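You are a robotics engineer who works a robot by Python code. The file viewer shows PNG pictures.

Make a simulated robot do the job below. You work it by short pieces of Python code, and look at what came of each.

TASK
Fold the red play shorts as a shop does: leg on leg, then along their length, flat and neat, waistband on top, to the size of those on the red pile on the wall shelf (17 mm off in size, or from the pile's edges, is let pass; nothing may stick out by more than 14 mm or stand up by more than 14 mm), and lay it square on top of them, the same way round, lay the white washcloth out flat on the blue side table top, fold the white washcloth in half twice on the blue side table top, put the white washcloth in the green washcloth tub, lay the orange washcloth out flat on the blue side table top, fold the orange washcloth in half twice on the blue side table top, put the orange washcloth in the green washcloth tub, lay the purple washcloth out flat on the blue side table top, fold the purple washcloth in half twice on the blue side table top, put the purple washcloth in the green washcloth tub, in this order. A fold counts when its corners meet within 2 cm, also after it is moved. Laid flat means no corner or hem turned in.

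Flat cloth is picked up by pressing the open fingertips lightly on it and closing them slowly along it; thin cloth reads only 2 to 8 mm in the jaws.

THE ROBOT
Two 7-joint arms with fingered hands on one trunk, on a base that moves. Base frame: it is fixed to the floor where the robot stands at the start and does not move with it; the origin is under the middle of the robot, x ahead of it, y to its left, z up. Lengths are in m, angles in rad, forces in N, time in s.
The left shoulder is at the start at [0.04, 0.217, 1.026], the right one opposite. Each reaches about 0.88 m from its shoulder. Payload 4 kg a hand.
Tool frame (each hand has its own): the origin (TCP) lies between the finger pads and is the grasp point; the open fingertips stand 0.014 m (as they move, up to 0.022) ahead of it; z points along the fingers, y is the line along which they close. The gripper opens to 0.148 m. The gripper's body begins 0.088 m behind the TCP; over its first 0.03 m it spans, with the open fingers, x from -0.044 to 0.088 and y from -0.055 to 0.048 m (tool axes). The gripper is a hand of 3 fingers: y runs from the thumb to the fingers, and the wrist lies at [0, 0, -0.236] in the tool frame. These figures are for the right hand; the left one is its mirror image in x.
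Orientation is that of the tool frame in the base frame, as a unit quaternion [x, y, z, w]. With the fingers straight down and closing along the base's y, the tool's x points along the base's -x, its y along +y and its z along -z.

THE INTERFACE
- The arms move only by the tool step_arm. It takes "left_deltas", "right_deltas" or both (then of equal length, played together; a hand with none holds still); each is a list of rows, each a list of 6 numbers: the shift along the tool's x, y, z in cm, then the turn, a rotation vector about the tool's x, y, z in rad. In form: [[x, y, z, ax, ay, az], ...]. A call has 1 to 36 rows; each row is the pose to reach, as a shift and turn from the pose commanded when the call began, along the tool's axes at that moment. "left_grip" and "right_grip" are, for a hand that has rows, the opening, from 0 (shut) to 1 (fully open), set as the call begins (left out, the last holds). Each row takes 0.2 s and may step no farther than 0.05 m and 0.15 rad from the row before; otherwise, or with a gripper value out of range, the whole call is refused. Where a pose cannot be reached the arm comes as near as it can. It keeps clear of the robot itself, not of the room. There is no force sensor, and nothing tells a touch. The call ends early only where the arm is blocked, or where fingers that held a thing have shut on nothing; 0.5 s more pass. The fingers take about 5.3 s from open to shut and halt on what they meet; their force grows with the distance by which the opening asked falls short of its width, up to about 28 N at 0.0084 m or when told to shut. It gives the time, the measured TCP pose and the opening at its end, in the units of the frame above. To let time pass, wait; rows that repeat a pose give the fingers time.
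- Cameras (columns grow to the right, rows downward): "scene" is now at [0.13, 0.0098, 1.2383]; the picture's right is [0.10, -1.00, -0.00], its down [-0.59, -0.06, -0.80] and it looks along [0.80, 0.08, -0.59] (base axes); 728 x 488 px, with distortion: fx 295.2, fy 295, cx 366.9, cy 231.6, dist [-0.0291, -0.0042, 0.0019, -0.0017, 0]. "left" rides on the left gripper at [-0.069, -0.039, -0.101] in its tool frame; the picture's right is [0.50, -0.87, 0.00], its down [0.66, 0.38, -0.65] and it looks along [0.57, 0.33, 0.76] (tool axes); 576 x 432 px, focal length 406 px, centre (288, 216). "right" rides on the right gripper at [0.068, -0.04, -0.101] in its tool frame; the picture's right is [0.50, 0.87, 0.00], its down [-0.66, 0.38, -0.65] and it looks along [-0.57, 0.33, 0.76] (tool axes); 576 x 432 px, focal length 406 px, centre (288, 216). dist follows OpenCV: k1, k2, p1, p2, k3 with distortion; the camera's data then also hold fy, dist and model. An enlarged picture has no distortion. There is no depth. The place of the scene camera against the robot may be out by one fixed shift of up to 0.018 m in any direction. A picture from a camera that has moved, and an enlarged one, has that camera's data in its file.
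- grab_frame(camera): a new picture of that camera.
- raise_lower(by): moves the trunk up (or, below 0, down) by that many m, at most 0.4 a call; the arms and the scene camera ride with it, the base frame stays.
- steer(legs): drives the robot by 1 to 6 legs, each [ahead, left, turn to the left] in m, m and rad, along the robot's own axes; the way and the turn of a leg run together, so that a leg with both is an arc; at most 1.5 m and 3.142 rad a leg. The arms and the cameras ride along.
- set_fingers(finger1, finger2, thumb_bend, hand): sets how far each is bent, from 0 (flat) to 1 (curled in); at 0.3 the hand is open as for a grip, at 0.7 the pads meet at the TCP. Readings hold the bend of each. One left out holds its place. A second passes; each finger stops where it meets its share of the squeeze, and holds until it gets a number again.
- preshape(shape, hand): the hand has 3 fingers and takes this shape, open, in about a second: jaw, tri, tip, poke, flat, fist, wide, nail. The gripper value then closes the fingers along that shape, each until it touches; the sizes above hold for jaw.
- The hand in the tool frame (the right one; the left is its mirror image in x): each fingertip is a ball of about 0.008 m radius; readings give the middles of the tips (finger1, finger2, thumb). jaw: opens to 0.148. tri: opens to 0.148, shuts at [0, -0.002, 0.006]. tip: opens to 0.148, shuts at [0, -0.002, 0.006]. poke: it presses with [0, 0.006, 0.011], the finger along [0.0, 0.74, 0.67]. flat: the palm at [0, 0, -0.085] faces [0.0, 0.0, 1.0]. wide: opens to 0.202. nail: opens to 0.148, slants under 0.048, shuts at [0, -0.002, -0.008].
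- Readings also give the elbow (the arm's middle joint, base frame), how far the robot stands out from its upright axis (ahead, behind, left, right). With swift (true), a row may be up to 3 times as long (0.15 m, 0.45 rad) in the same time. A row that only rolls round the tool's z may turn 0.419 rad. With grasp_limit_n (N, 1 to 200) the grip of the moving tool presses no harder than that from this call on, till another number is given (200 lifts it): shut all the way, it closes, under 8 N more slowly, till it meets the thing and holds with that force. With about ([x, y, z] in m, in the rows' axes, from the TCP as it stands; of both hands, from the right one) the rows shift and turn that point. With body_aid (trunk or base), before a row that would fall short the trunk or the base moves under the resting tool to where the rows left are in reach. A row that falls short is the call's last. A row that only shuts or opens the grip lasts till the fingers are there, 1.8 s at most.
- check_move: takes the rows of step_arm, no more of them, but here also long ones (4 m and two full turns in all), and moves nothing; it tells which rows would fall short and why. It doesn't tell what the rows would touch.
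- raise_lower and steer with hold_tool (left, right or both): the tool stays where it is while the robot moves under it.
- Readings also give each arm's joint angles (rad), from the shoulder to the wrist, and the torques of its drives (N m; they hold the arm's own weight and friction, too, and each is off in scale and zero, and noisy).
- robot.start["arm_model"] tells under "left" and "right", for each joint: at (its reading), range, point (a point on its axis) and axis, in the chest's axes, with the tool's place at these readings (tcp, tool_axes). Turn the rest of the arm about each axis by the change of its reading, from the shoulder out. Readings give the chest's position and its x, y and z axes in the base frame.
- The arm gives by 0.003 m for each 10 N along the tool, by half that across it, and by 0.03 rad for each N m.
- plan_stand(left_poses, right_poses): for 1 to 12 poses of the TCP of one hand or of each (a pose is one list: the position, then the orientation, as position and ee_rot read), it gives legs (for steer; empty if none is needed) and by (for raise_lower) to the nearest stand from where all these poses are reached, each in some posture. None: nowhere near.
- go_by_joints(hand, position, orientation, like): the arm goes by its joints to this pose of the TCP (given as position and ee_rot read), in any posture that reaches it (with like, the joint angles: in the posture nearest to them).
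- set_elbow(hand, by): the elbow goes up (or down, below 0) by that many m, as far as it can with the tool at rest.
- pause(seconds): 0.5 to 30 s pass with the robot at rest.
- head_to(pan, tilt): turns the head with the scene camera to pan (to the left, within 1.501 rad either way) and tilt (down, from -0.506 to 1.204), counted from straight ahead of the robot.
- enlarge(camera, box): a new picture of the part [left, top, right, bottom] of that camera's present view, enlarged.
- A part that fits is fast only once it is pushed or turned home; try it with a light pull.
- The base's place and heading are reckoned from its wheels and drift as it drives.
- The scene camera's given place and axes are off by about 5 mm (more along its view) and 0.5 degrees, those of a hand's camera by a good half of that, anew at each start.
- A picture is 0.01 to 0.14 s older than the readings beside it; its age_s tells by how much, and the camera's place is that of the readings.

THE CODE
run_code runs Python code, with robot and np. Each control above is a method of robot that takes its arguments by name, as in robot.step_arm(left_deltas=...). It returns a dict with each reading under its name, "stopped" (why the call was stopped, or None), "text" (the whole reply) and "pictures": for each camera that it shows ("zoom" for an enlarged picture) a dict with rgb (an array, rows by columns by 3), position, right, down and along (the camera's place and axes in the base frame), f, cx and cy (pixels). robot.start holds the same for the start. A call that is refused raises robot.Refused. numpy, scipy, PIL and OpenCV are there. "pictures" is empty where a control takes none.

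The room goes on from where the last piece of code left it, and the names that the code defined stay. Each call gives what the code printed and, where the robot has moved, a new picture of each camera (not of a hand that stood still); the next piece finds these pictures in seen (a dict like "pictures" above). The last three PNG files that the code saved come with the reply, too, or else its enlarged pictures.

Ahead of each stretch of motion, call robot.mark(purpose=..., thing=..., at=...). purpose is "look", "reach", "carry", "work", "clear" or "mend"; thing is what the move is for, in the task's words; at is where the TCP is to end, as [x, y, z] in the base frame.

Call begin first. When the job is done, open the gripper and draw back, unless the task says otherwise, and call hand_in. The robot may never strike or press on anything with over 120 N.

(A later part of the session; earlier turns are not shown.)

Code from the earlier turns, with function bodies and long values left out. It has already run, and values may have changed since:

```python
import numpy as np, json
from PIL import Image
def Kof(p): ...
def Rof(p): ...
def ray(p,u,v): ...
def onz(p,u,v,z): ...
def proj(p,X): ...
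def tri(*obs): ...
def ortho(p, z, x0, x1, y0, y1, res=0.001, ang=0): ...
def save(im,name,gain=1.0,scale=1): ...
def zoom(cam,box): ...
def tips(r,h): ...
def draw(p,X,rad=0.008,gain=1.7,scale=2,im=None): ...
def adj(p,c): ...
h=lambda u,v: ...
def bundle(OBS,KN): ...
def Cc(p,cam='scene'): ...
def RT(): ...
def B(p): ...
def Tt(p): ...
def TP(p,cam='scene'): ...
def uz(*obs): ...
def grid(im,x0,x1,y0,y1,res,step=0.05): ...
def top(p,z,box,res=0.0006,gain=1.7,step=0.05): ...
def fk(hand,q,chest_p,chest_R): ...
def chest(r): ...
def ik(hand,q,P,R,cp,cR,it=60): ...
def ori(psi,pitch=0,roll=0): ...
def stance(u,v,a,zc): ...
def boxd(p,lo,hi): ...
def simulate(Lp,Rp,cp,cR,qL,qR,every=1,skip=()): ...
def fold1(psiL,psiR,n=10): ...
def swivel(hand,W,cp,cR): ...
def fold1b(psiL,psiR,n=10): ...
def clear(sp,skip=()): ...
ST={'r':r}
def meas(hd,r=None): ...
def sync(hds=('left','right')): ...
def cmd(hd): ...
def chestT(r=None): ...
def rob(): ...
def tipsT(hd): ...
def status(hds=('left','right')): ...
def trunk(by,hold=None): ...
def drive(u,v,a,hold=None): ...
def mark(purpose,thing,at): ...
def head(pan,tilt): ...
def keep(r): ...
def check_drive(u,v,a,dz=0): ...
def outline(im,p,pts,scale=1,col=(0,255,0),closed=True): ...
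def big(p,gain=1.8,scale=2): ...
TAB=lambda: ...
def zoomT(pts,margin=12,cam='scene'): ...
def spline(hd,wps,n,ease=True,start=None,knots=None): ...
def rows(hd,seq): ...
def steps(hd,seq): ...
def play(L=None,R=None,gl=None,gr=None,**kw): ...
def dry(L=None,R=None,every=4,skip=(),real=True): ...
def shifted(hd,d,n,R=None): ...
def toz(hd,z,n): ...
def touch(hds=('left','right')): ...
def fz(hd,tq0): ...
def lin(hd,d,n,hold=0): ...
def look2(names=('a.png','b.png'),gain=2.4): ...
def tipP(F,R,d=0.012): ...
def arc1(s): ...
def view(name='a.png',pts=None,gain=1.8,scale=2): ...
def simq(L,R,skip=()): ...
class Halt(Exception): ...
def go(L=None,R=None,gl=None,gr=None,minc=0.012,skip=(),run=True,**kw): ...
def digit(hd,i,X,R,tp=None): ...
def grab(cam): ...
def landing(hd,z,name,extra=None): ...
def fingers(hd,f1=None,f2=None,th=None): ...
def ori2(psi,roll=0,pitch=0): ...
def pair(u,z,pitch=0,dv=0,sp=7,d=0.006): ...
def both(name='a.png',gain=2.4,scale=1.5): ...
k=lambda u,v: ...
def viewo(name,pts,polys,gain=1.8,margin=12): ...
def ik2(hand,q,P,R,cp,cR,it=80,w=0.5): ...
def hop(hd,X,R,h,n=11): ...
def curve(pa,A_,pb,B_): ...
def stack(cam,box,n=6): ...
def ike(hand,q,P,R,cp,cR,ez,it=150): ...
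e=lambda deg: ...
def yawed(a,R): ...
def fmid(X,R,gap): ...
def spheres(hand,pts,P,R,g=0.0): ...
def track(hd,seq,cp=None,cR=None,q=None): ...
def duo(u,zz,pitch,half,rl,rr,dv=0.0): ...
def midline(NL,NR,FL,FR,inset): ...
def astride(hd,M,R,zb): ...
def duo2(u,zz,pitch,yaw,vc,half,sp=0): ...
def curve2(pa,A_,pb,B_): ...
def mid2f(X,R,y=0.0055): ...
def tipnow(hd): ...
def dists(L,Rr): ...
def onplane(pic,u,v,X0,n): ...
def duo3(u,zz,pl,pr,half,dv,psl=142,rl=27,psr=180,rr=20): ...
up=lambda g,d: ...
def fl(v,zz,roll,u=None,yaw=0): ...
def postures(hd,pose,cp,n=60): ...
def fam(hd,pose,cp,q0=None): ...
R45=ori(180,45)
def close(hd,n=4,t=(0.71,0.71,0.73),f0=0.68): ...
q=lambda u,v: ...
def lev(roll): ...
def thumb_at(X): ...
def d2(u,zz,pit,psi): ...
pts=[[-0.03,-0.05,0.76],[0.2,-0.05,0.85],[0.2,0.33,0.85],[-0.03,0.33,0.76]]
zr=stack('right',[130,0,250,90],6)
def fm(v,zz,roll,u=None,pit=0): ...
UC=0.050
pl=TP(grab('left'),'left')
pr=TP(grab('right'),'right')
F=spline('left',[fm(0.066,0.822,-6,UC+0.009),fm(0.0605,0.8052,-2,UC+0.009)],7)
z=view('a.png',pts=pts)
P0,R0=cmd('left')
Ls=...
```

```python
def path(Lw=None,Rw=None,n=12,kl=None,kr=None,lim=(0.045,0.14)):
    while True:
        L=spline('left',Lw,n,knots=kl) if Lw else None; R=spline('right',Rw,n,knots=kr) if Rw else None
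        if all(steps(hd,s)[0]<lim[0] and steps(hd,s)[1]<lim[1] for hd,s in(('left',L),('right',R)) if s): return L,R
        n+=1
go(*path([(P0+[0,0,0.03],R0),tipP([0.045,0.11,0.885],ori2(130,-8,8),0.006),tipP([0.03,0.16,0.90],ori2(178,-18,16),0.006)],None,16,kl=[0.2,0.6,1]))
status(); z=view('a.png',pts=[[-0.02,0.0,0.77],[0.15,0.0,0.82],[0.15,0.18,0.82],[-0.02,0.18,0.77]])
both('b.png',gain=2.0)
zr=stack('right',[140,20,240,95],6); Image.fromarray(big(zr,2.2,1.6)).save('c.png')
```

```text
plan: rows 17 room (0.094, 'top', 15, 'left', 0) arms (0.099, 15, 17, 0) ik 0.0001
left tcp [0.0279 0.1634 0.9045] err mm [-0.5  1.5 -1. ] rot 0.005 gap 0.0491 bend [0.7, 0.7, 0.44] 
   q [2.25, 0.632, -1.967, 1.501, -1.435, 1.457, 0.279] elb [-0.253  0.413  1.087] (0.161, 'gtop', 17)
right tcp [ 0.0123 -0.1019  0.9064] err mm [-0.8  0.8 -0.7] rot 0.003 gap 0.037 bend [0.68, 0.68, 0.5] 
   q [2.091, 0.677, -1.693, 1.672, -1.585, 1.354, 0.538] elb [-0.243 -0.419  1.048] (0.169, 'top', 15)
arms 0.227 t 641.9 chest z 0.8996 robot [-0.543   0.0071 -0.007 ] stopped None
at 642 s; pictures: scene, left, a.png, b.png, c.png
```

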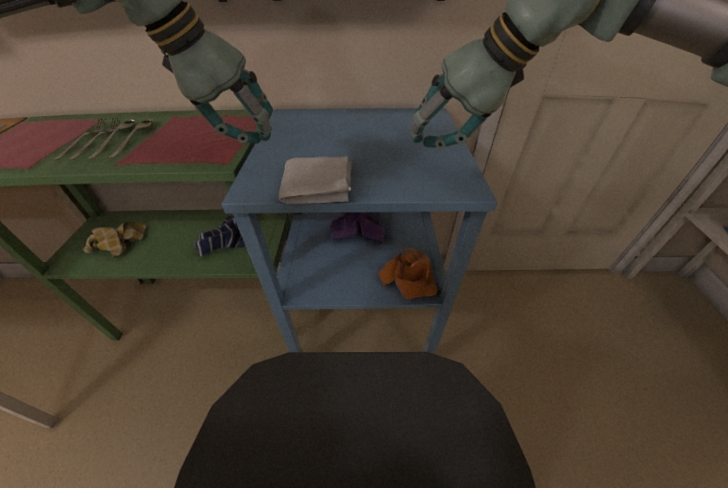

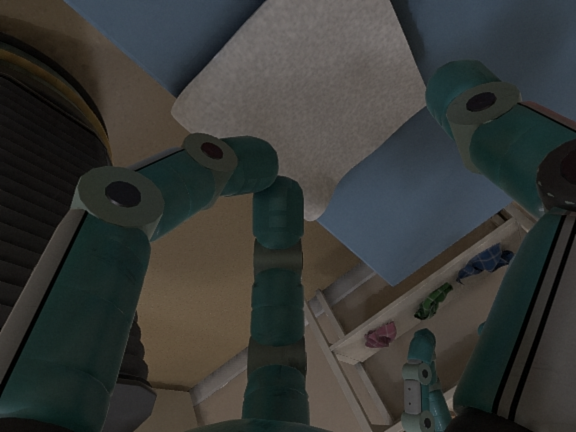

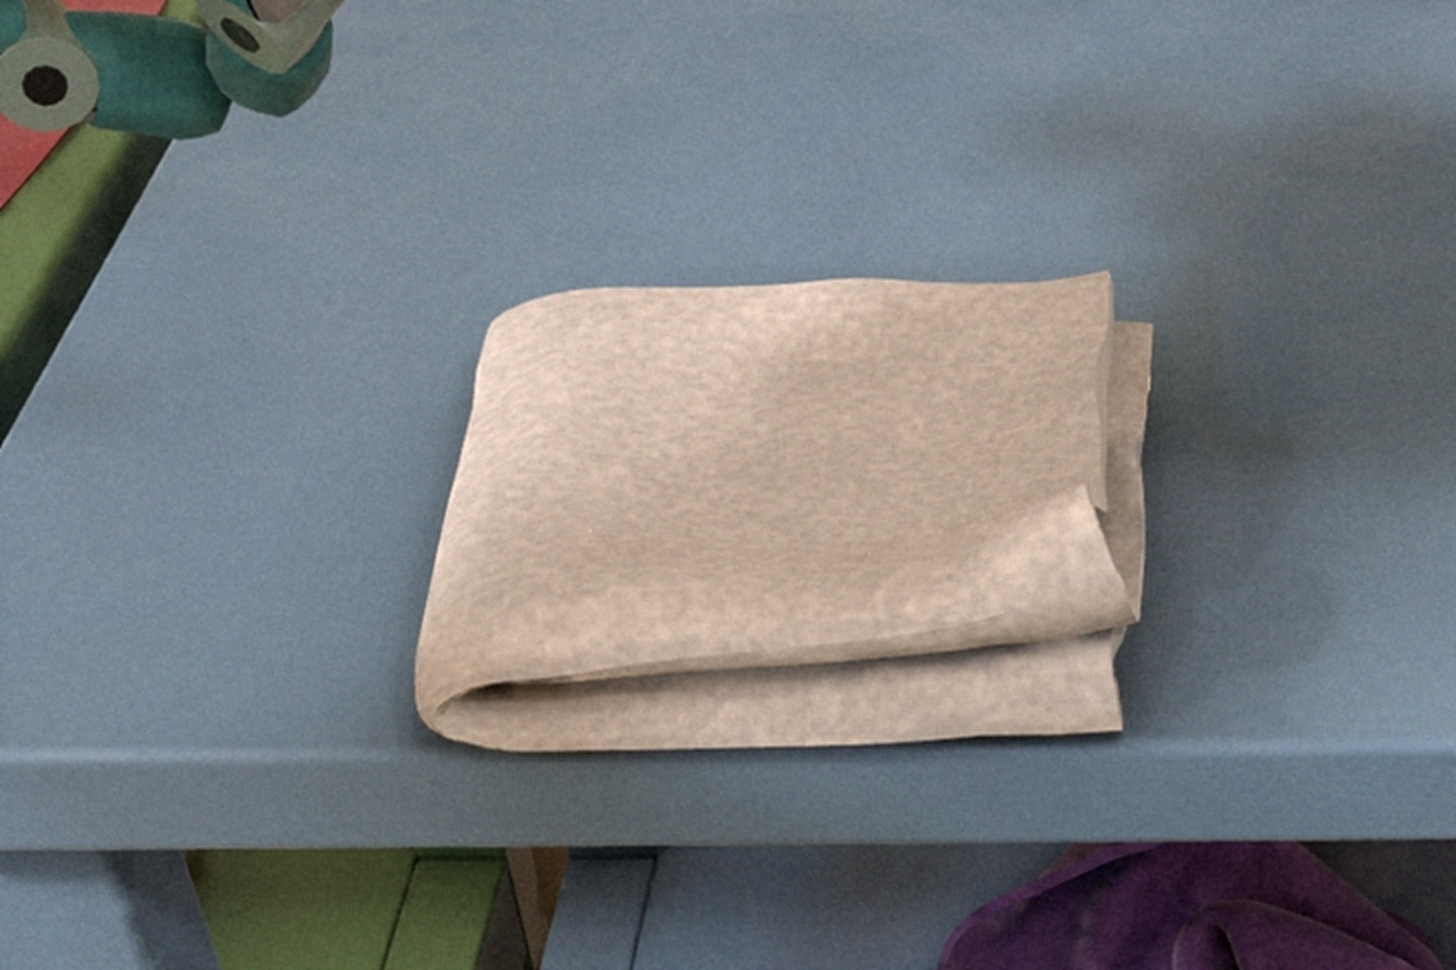

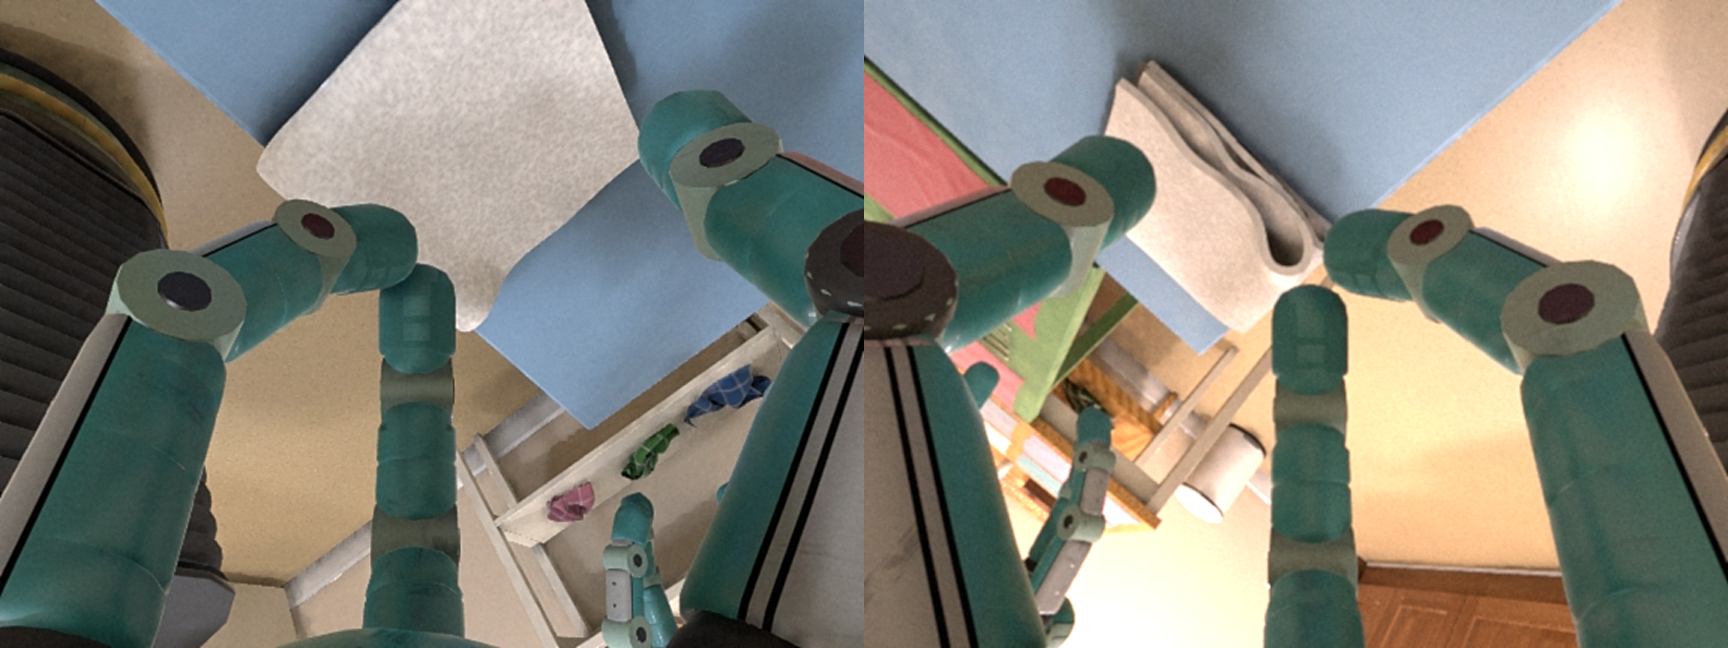

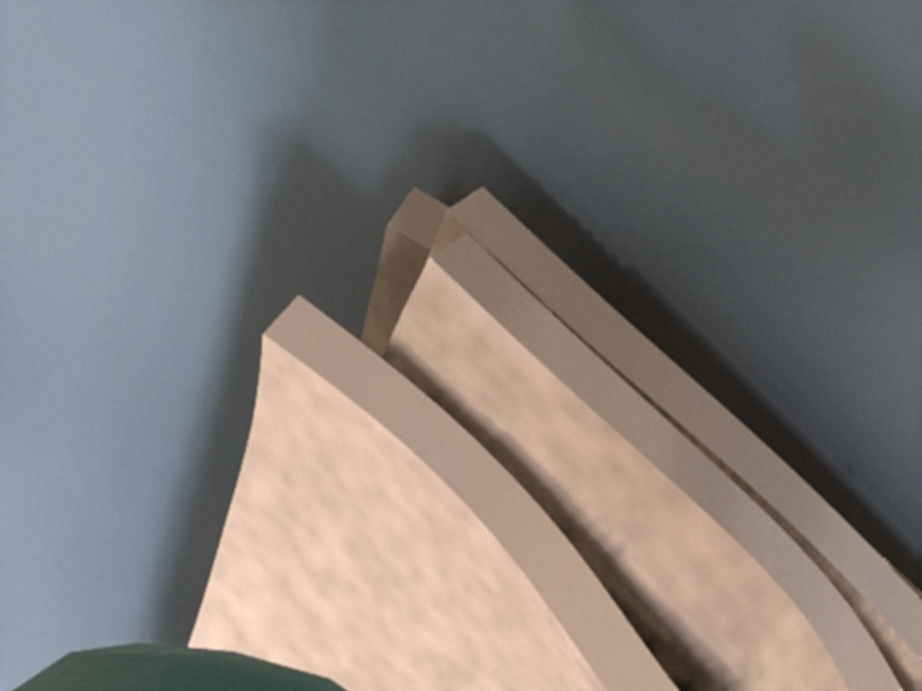

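```python
c4=tri((z,*h(1110,271)),(zr,*q(263,334))); print('4',c4)
print('3?',tri((z,*h(1153,323)),(zr,*q(431,258)))); print('2?',tri((z,*h(1153,323)),(zr,*q(450,208))))
for nm,p_,zs_ in(('1',(388,226),(0.784,0.786)),('2',(450,208),(0.788,0.790,0.792)),('3',(431,258),(0.792,0.795,0.798))):
    print(nm,[np.round(onz(zr,*q(*p_),zz),4) for zz in zs_])
print(np.round(proj(z,[c4[0],onz(zr,*q(450,208),0.790),onz(zr,*q(388,226),0.785)])*2+.5))
```

```text
4 (array([0.1208, 0.0275, 0.8064]), [0.0007, 0.0007])
3? (array([0.1151, 0.0189, 0.7975]), [0.0004, 0.0004])
2? (array([0.1174, 0.0184, 0.7948]), [0.0009, 0.0009])
1 [array([0.1262, 0.0371, 0.784 ]), array([0.1252, 0.0346, 0.786 ])]
2 [array([0.12  , 0.0254, 0.788 ]), array([0.119, 0.023, 0.79 ]), array([0.1181, 0.0205, 0.792 ])]
3 [array([0.1181, 0.0263, 0.792 ]), array([0.1167, 0.0226, 0.795 ]), array([0.1152, 0.0188, 0.798 ])]
[[1109.  268.]
 [1134.  344.]
 [1074.  349.]]
at 642 s; pictures: none, as the robot has not moved
```

```python
zr0=zr; z0=z
Cn=np.array([0.12,0.028,0.795])
def camof(hd,P,R):
    sx=1 if hd=='right' else -1
    return P+R@[sx*0.0685,-0.04,-0.101],R@[-sx*0.57,0.33,0.76],R@[0.5,sx*0.87,0],R@[-sx*0.66,0.38,-0.65]
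def seenat(hd,P,R,X):
    c,al,ri,dn=camof(hd,P,R); d=X-c; return np.round(c,3),np.round([288+406*(d@ri)/(d@al),216+406*(d@dn)/(d@al)])
for psi,ro,pi,P in((215,20,5,[0.10,0.0,0.865]),(225,15,5,[0.10,-0.01,0.865]),(225,10,10,[0.11,-0.01,0.865]),(235,15,10,[0.105,-0.03,0.865])):
    R=ori2(psi,ro,pi); print(psi,ro,pi,seenat('right',np.array(P),R,Cn),track('right',spline('right',[(P,R)],10))[:3])
```

```text
215 20 5 (array([ 0.164, -0.066,  0.955]), array([272.,  71.])) (np.float64(0.0002), (0.45, 2), (0.117, 'shelf', 12))
225 15 5 (array([ 0.168, -0.056,  0.964]), array([242.,  76.])) (np.float64(0.0001), (0.41, 2), (0.115, 'shelf', 12))
225 10 10 (array([ 0.169, -0.047,  0.973]), array([239., 115.])) (np.float64(0.0002), (0.4, 2), (0.124, 'shelf', 12))
235 15 10 (array([ 0.166, -0.062,  0.973]), array([210.,  91.])) (np.float64(0.0002), (0.54, 2), (0.129, 'shelf', 12))
at 642 s; pictures: none, as the robot has not moved
```

```python
mark('look','white washcloth',[0.11,0.0,0.855])
go(*path([tipP([-0.05,0.30,0.90],ori2(180,-20,25),0.006)],[([0.11,0.0,0.855],ori2(225,12,10))],12))
pr=TP(grab('right'),'right'); c_=proj(pr,Cn)[0]; print(c_)
zr=stack('right',[c_[0]-52,c_[1]-39,c_[0]+52,c_[1]+39],6); Image.fromarray(big(zr,2.2,1.6)).save('c.png')
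```

```text
plan: rows 12 room (0.129, 'shelf', 12, 'right', 11) arms (0.227, 17, 17, 0) ik 0.0002
[262.9125 111.1249]
at 646 s; pictures: scene, right, left, c.png
```

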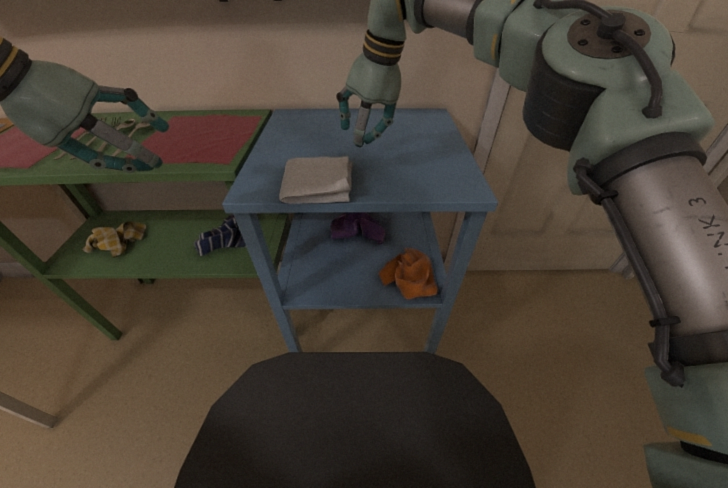

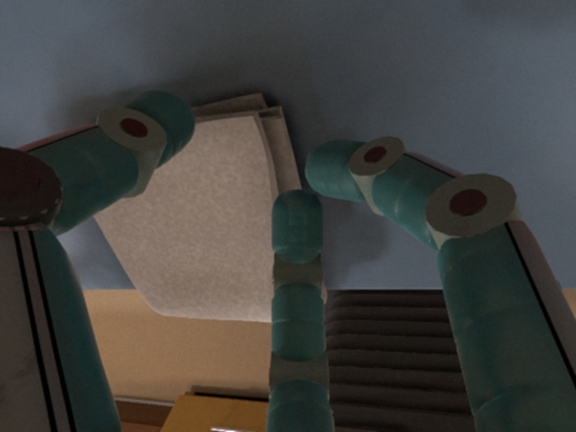

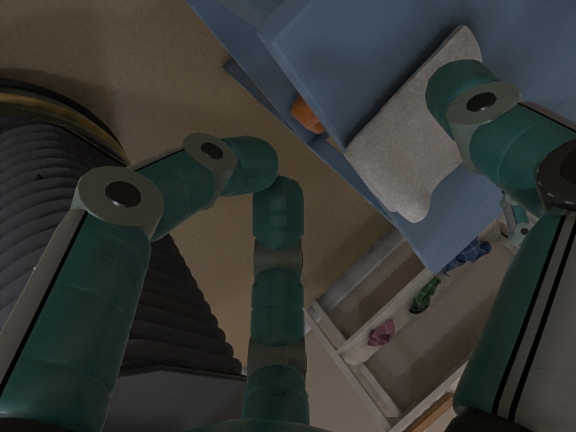

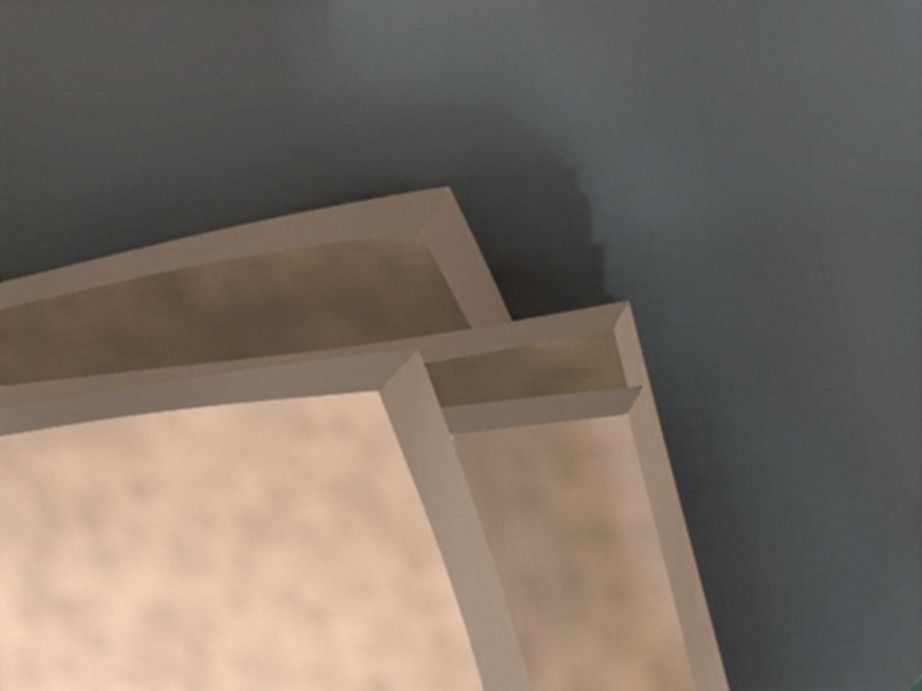

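```python
obs={1:(((388,226),(414,188)),((422,233),(449,187))),2:(((450,208),(483,188)),((613,331),(628,301))),3:(((431,258),(467,234)),((628,414),(642,386))),4:(((263,334),(299,296)),((381,391),(417,351)))}
def corners(pa,pb,obs,qa=None,qb=None):
    qa=qa or q; qb=qb or q; C={}
    for i,(a,b) in obs.items():
        t=[tri((pa,*qa(*x)),(pb,*qb(*y))) for x,y in zip(a,b)]; C[i]=np.mean([x[0] for x in t],0); print(i,np.round(C[i],4),[np.round(x[0],4).tolist() for x in t],[x[1][0] for x in t])
    for i in C:
        for j in C:
            if i<j: print(i,j,'horizontal %.1f'%(1000*np.linalg.norm((C[i]-C[j])[:2])),'3D %.1f'%(1000*np.linalg.norm(C[i]-C[j])))
    return C
C=corners(zr0,zr,obs)
```

```text
1 [0.1247 0.0315 0.7862] [[0.1241, 0.0317, 0.7882], [0.1252, 0.0312, 0.7841]] [0.0002, 0.0002]
2 [0.1186 0.0219 0.789 ] [[0.1185, 0.0217, 0.791], [0.1186, 0.022, 0.787]] [0.0, 0.0002]
3 [0.1159 0.0202 0.7948] [[0.1159, 0.02, 0.7969], [0.1159, 0.0204, 0.7926]] [0.0002, 0.0001]
4 [0.1219 0.0284 0.8039] [[0.1216, 0.0287, 0.806], [0.1221, 0.0281, 0.8018]] [0.0002, 0.0001]
1 2 horizontal 11.4 3D 11.7
1 3 horizontal 14.3 3D 16.7
1 4 horizontal 4.2 3D 18.2
2 3 horizontal 3.2 3D 6.6
2 4 horizontal 7.3 3D 16.6
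3 4 horizontal 10.1 3D 13.7
at 646 s; pictures: none, as the robot has not moved
```

```python
print('lower tube',np.round(onz(z0,*h(780,745),0.784),4),'upper tube',[np.round(onz(z0,*h(780,660),zz),4) for zz in(0.797,0.802)])
VP=0.086
mark('reach','white washcloth',[-0.012,VP,0.79])
fingers('right',0.68,0.68,0.36); tp=np.array(ST['r']['right_fingertips']); print(tp)
th=lambda X,R=R45:(np.array(X,float)-R@tp[2],R)
L_,Rs=path(None,[th([0.075,0.05,0.885],ori2(198,6,30)),th([0.040,VP,0.868]),th([0.038,VP,0.812])],16,kr=[0.36,0.68,1])
Rs+=[th([0.038,VP,0.8075]),th([0.038,VP,0.8045])]+[th([0.038-d,VP,0.8045]) for d in(0.003,0.009,0.015,0.021,0.024)]
for P,R in Rs[8::2]: print(np.round(P+R@((tp[0]+tp[1])/2),3),np.round(P+R@tp[2],3))
print(track('right',Rs)); go(None,Rs,run=False)
```

```text
lower tube [-0.0067  0.0821  0.784 ] upper tube [array([0.0009, 0.0814, 0.797 ]), array([-0.0059,  0.08  ,  0.802 ])]
[[ 0.0099  0.0054  0.0061]
 [-0.0095  0.0058  0.0065]
 [-0.0004 -0.0722  0.0062]]
[-0.011  0.072  0.828] [0.048 0.081 0.878]
[-0.015  0.085  0.808] [0.04  0.086 0.863]
[-0.017  0.085  0.785] [0.038 0.086 0.84 ]
[-0.017  0.085  0.761] [0.038 0.086 0.816]
[-0.017  0.085  0.752] [0.038 0.086 0.808]
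[-0.02   0.085  0.749] [0.035 0.086 0.804]
[-0.032  0.085  0.749] [0.023 0.086 0.804]
[-0.041  0.085  0.749] [0.014 0.086 0.804]
(np.float64(0.0001), (0.31, 2), (0.06, 'top', 15), array([ 2.08, -0.09, -2.  ,  1.93, -2.44,  1.55,  1.68]), array([-0.19, -0.15,  1.07]))
plan: rows 23 room (0.06, 'top', 15, 'right', 17) arms (0.15, 17, 15, 10) ik 0.0002
at 647 s; pictures: scene, right
```

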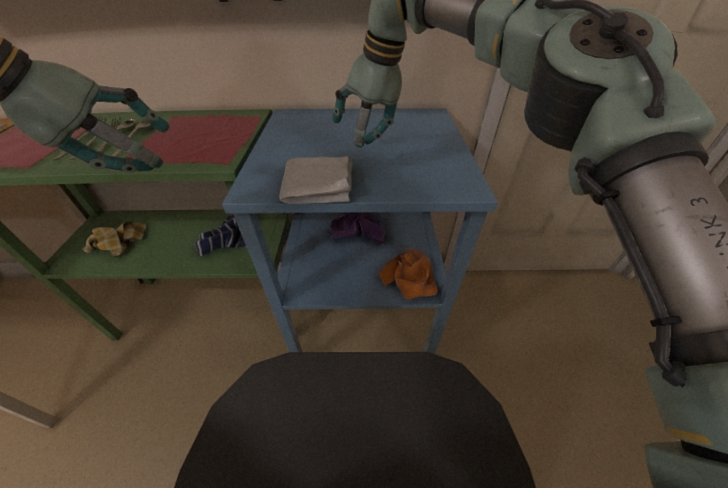

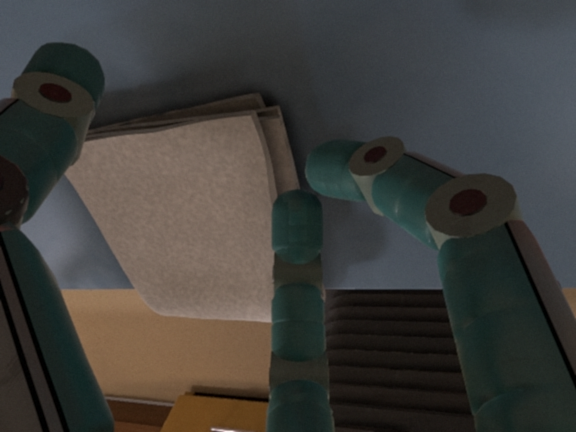

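```python
L_,Rs=path(None,[th([0.073,0.05,0.885],ori2(198,6,30)),th([0.038,VP,0.868]),th([0.036,VP,0.812])],16,kr=[0.36,0.68,1])
Rs+=[th([0.036,VP,0.8075]),th([0.036,VP,0.8045])]+[th([0.036-d,VP,0.8045]) for d in(0.003,0.009,0.015,0.020,0.023)]
go(None,Rs); touch(['right']); both('b.png',gain=2.0); z=view('a.png',pts=[[-0.04,-0.02,0.76],[0.15,-0.02,0.82],[0.15,0.2,0.82],[-0.04,0.2,0.76]])
```

```text
plan: rows 23 room (0.062, 'top', 15, 'right', 17) arms (0.151, 17, 15, 10) ik 0.0001
  right zc 0.7578 err [-1.  -0.4 -0.7] rot [ 0.002  0.002 -0.001] tips z [0.749  0.7484 0.8043] gap 0.0642 tq [17.45, 2.04, 6.82, -3.29, -0.35]
at 652 s; pictures: scene, right, b.png, a.png
```

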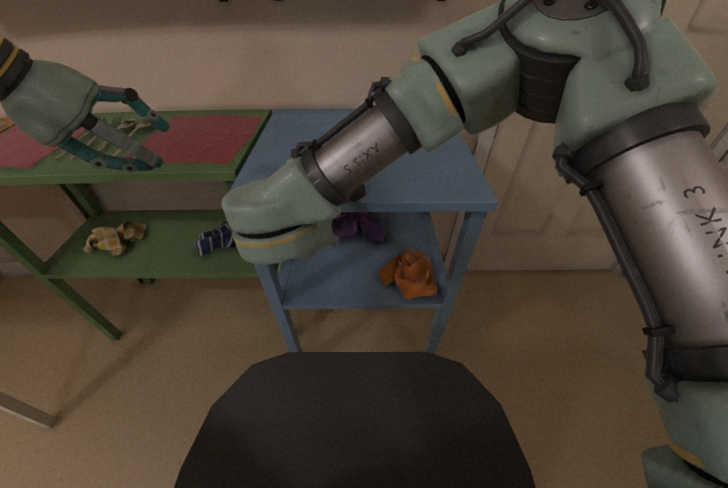

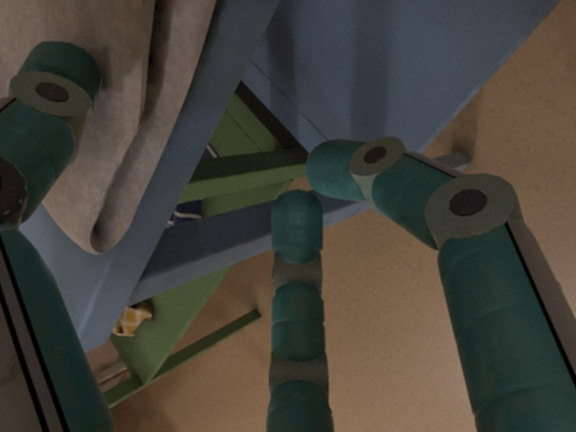

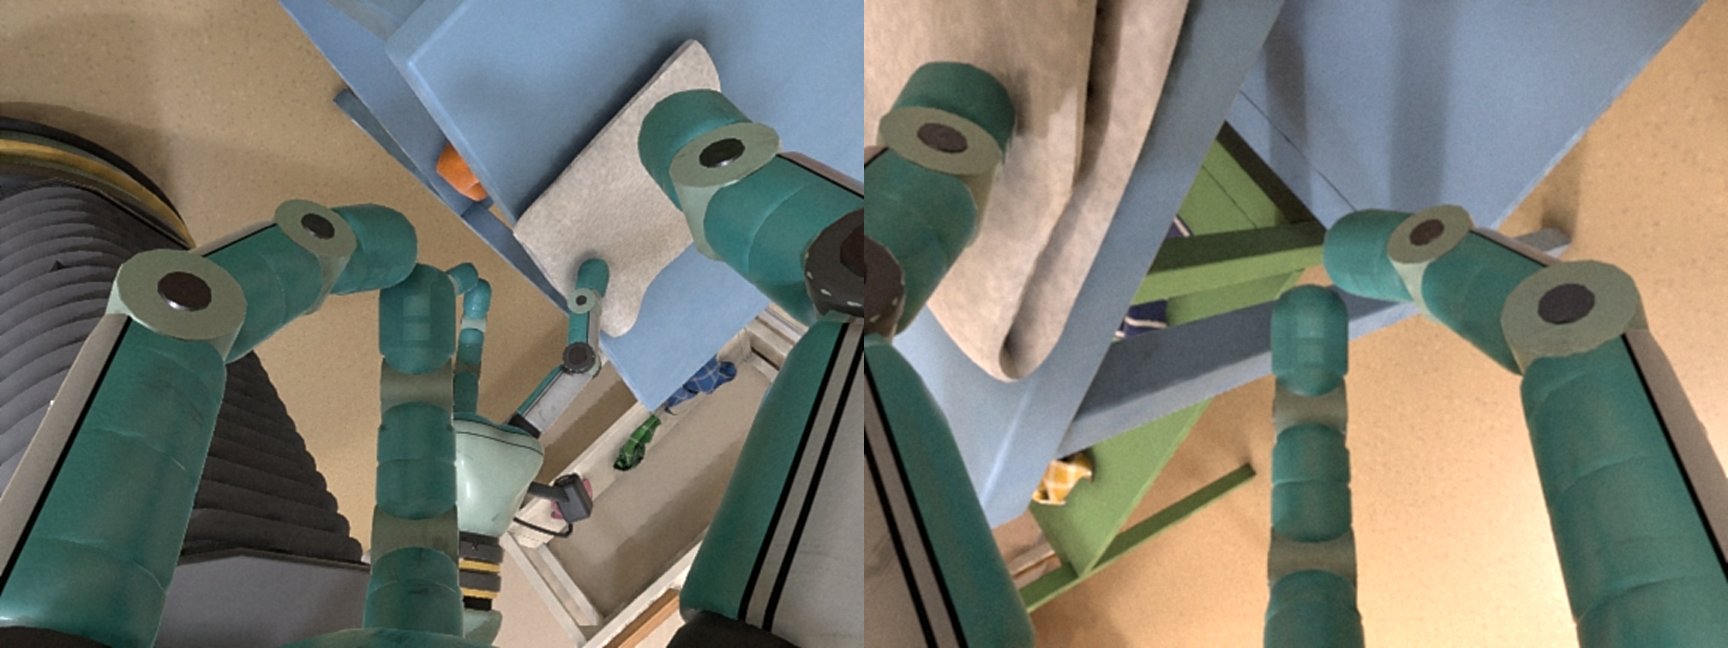

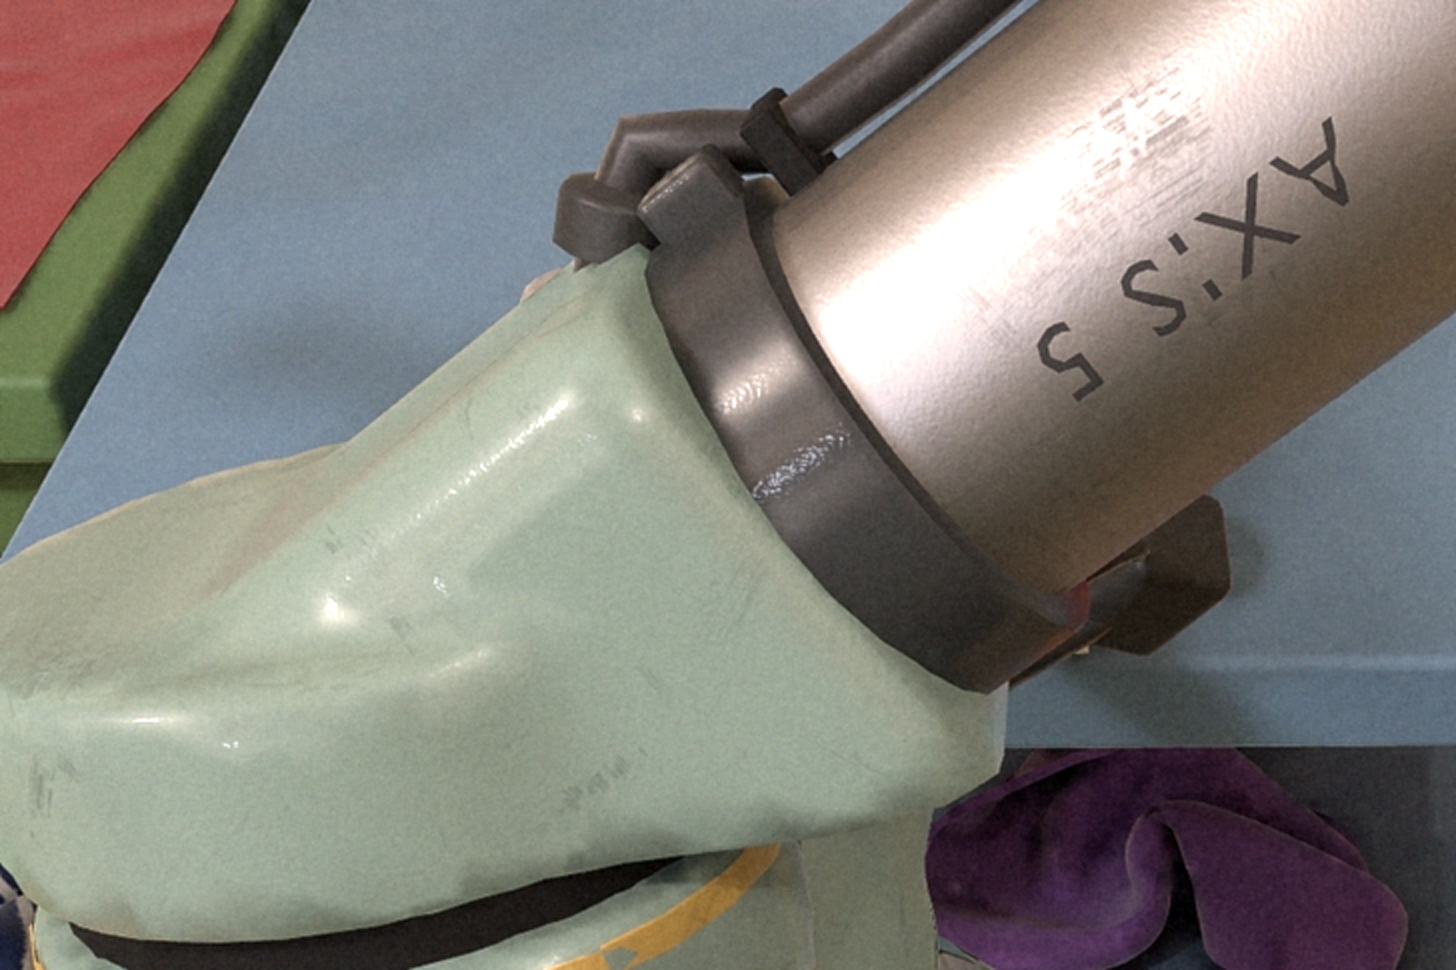

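```python
mark('mend','white washcloth',[-0.04,VP,0.755])
Rs=[th([0.014,VP,0.809]),th([0.021,VP,0.813]),th([0.031,VP,0.813]),th([0.036,VP,0.809]),th([0.036,VP,0.804]),th([0.036,VP,0.801])]+[th([0.036-d,VP,0.801]) for d in(0.003,0.009,0.015,0.020,0.023)]
go(None,Rs); touch(['right']); both('b.png',gain=2.0)
```

```text
plan: rows 11 room (0.06, 'top', 15, 'right', 5) arms (0.162, 17, 15, 2) ik 0.0001
  right zc 0.7543 err [-0.7 -0.7 -0.7] rot [0.001 0.001 0.002] tips z [0.7455 0.7449 0.8014] gap 0.0651 tq [17.44, 3.41, 6.29, -3.6, -0.29]
at 655 s; pictures: scene, right, b.png
```

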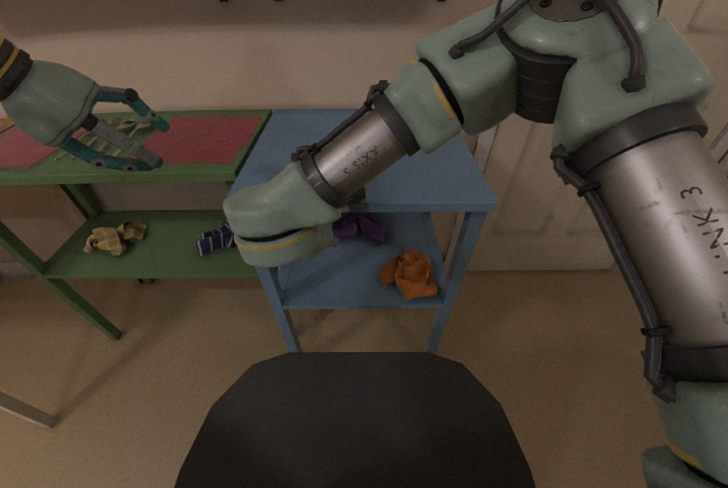

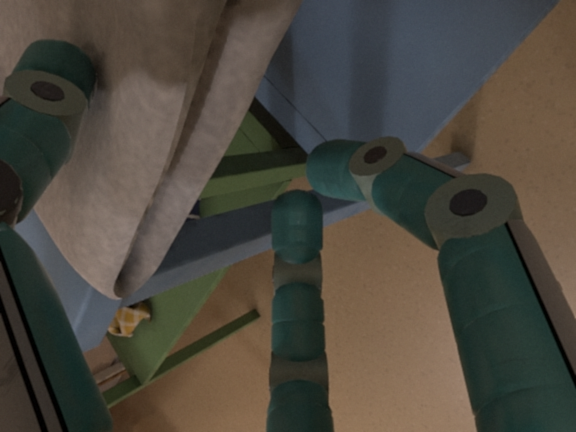

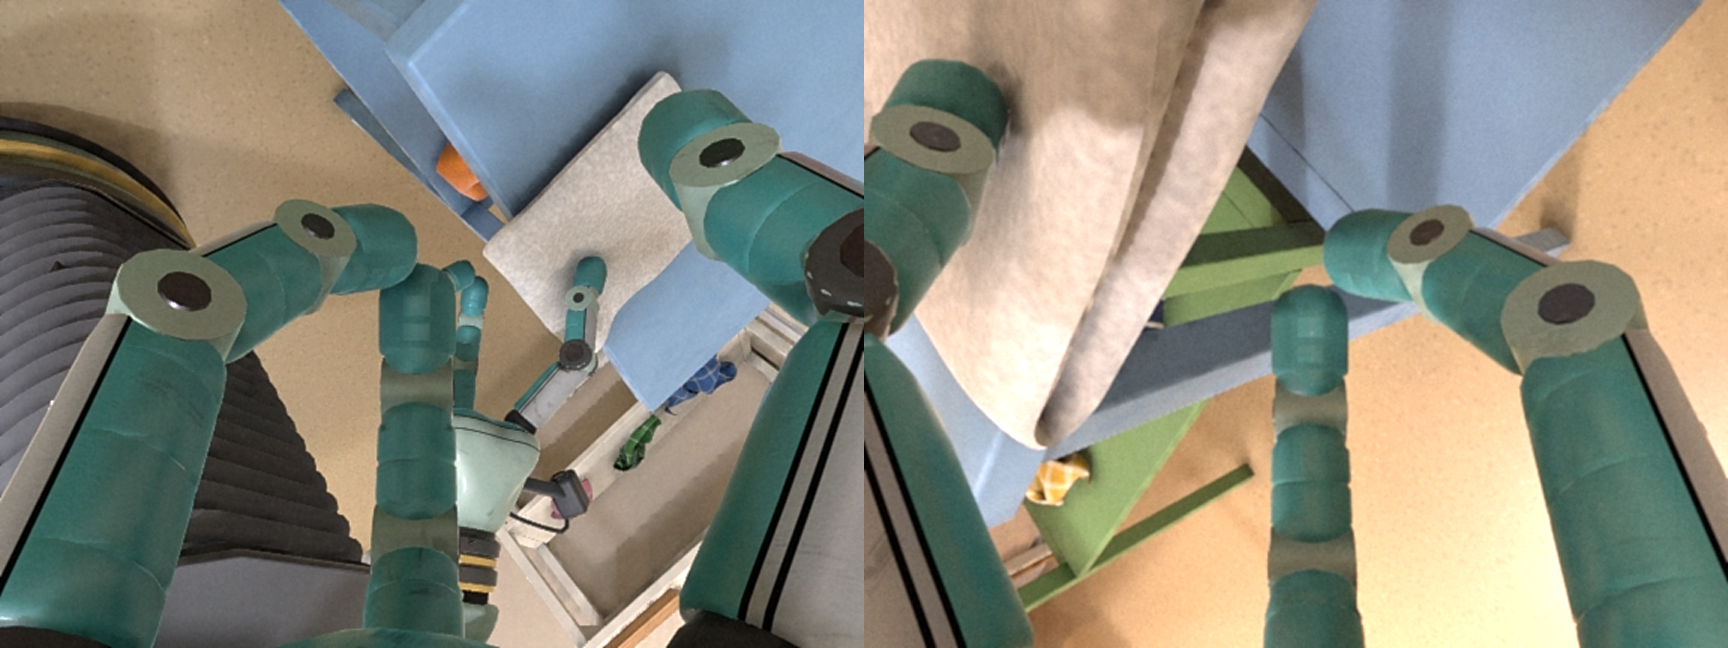

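```python
mark('reach','white washcloth',[-0.012,VP,0.79])
L_,Rs=path(None,[mid2f([-0.041,VP,0.757],R45),mid2f([-0.018,VP,0.762],R45),mid2f([-0.0135,VP,0.773],R45),mid2f([-0.0118,VP,0.784],R45)],9,kr=[0.22,0.56,0.78,1])
go(None,Rs); both('c.png',gain=2.0)
fingers('right',None,None,0.55); fingers('right',0.70,0.70,0.73); print(ST['r']['right_bend'],ST['r']['right_finger_gap'])
touch(['right']); both('b.png',gain=2.0)
```

```text
plan: rows 9 room (0.068, 'top', 15, 'right', 4) arms (0.153, 17, 15, 8) ik 0.0002
[0.68, 0.68, 0.68] 0.0101
  right zc 0.7921 err [ 0.4 -0.4  0.9] rot [ 0.001 -0.001  0.002] tips z [0.7832 0.7816 0.7978] gap 0.0101 tq [17.19, 2.66, 6.08, -2.74, 0.39]
at 659 s; pictures: scene, right, c.png, b.png
```

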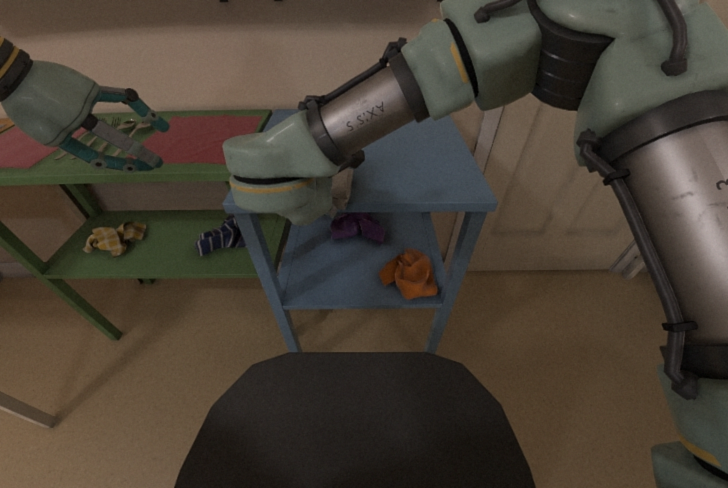

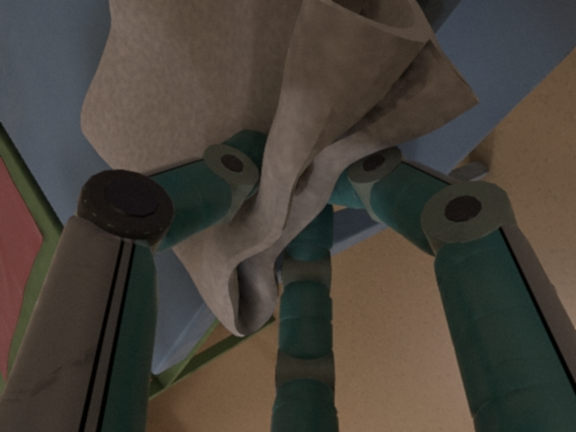

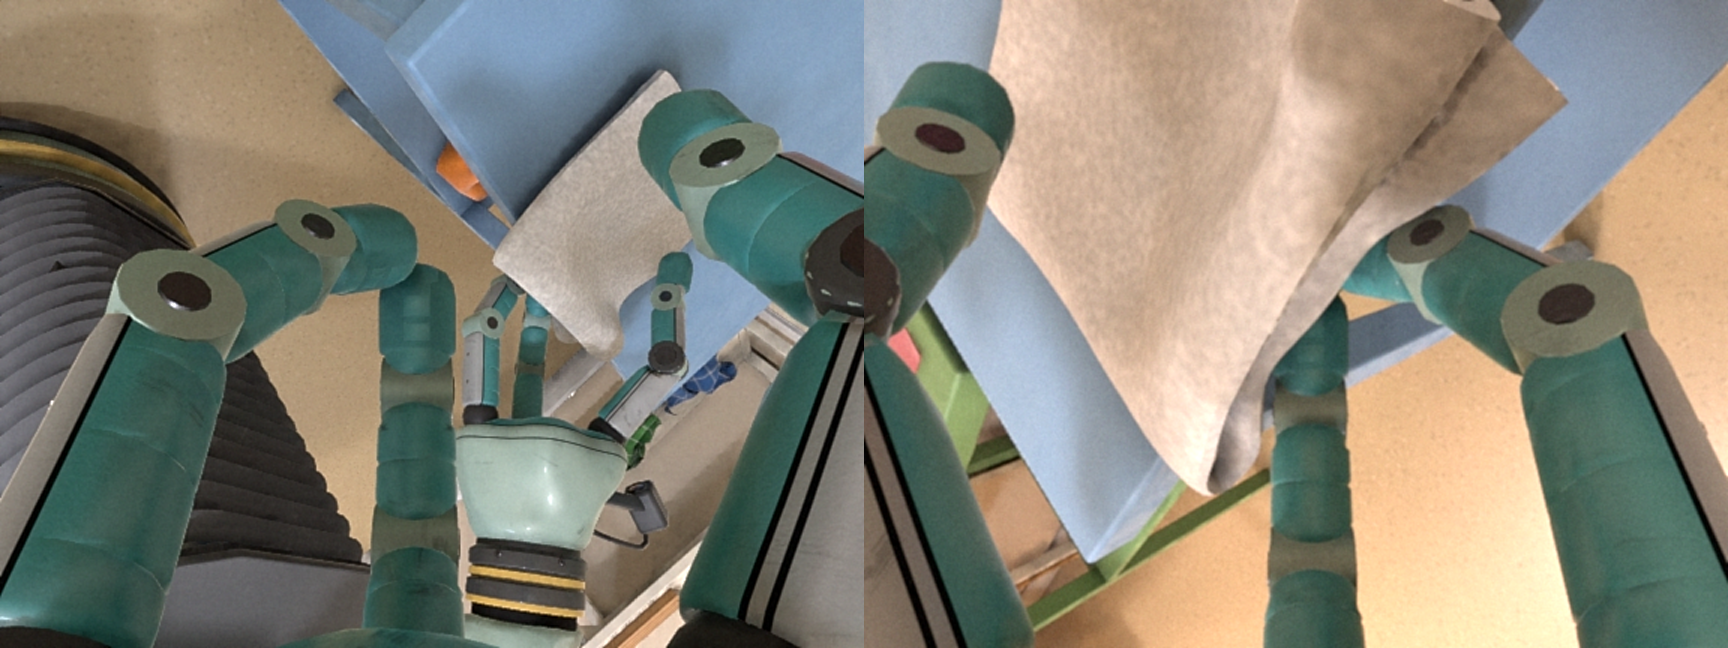

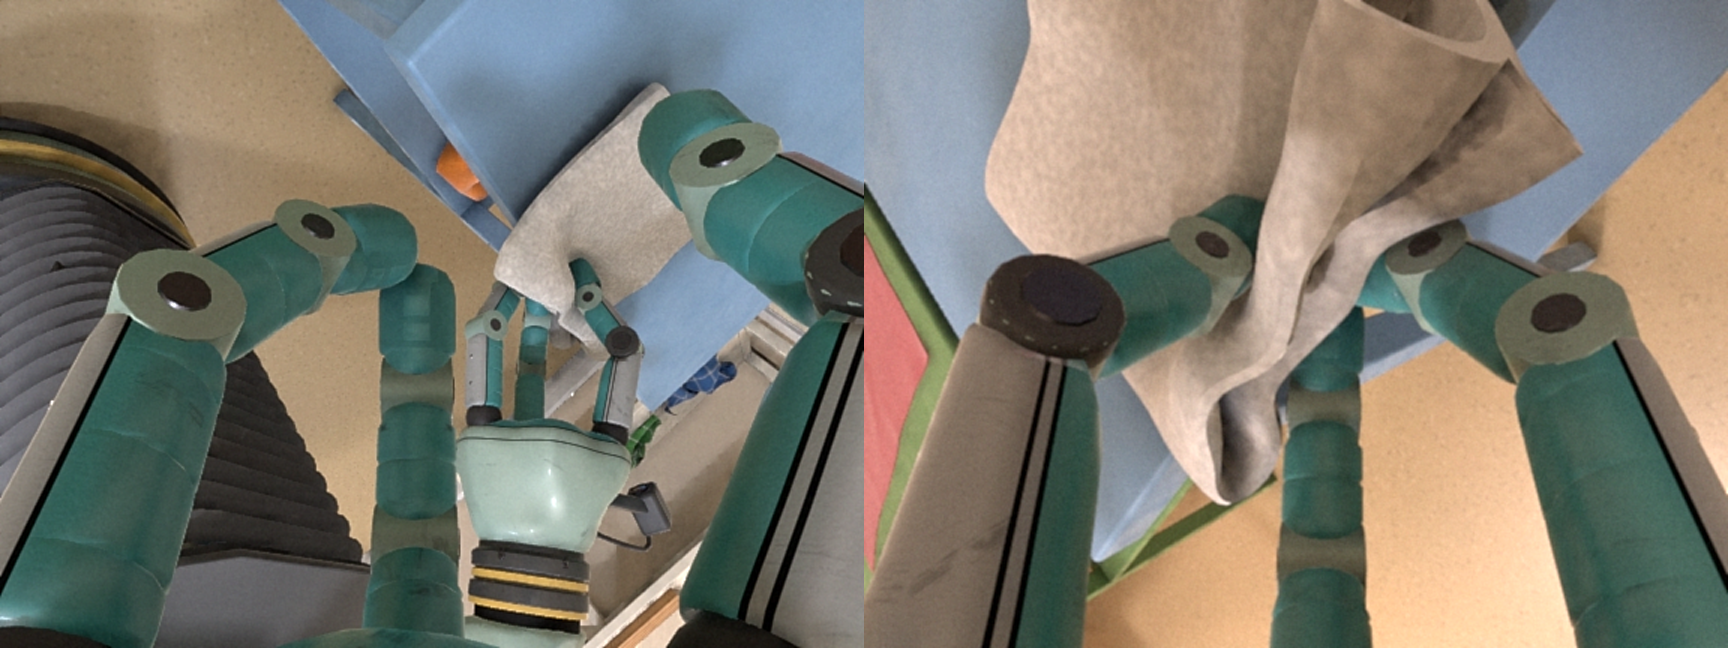

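```python
mark('carry','white washcloth',[0.32,-0.125,1.215])
R40=ori(180,40)
go(*path([tipP([-0.07,0.17,0.99],ori2(180,-22,30),0.006)],[tipP([-0.008,VP,0.825],R45,0.006),tipP([0.01,0.07,0.90],R45,0.006),tipP([0.0,-0.02,0.98],ori(180,42),0.006),tipP([-0.01,-0.12,1.02],R40,0.006)],22,kr=[0.16,0.4,0.72,1]))
touch(['right']); both('b.png',gain=2.0); z=view('a.png',pts=[[0,0.0,0.86],[0,-0.25,1.08]])
```

```text
plan: rows 22 room (0.079, 'top', 15, 'right', 0) arms (0.113, 17, 15, 7) ik 0.0001
  right zc 1.0246 err [-0.5 -1.3 -0.9] rot [-0.002 -0.002 -0.002] tips z [1.0124 1.0124 1.0273] gap 0.0092 tq [15.65, -1.36, 6.28, -5.62, -0.67]
at 665 s; pictures: scene, right, left, b.png, a.png
```

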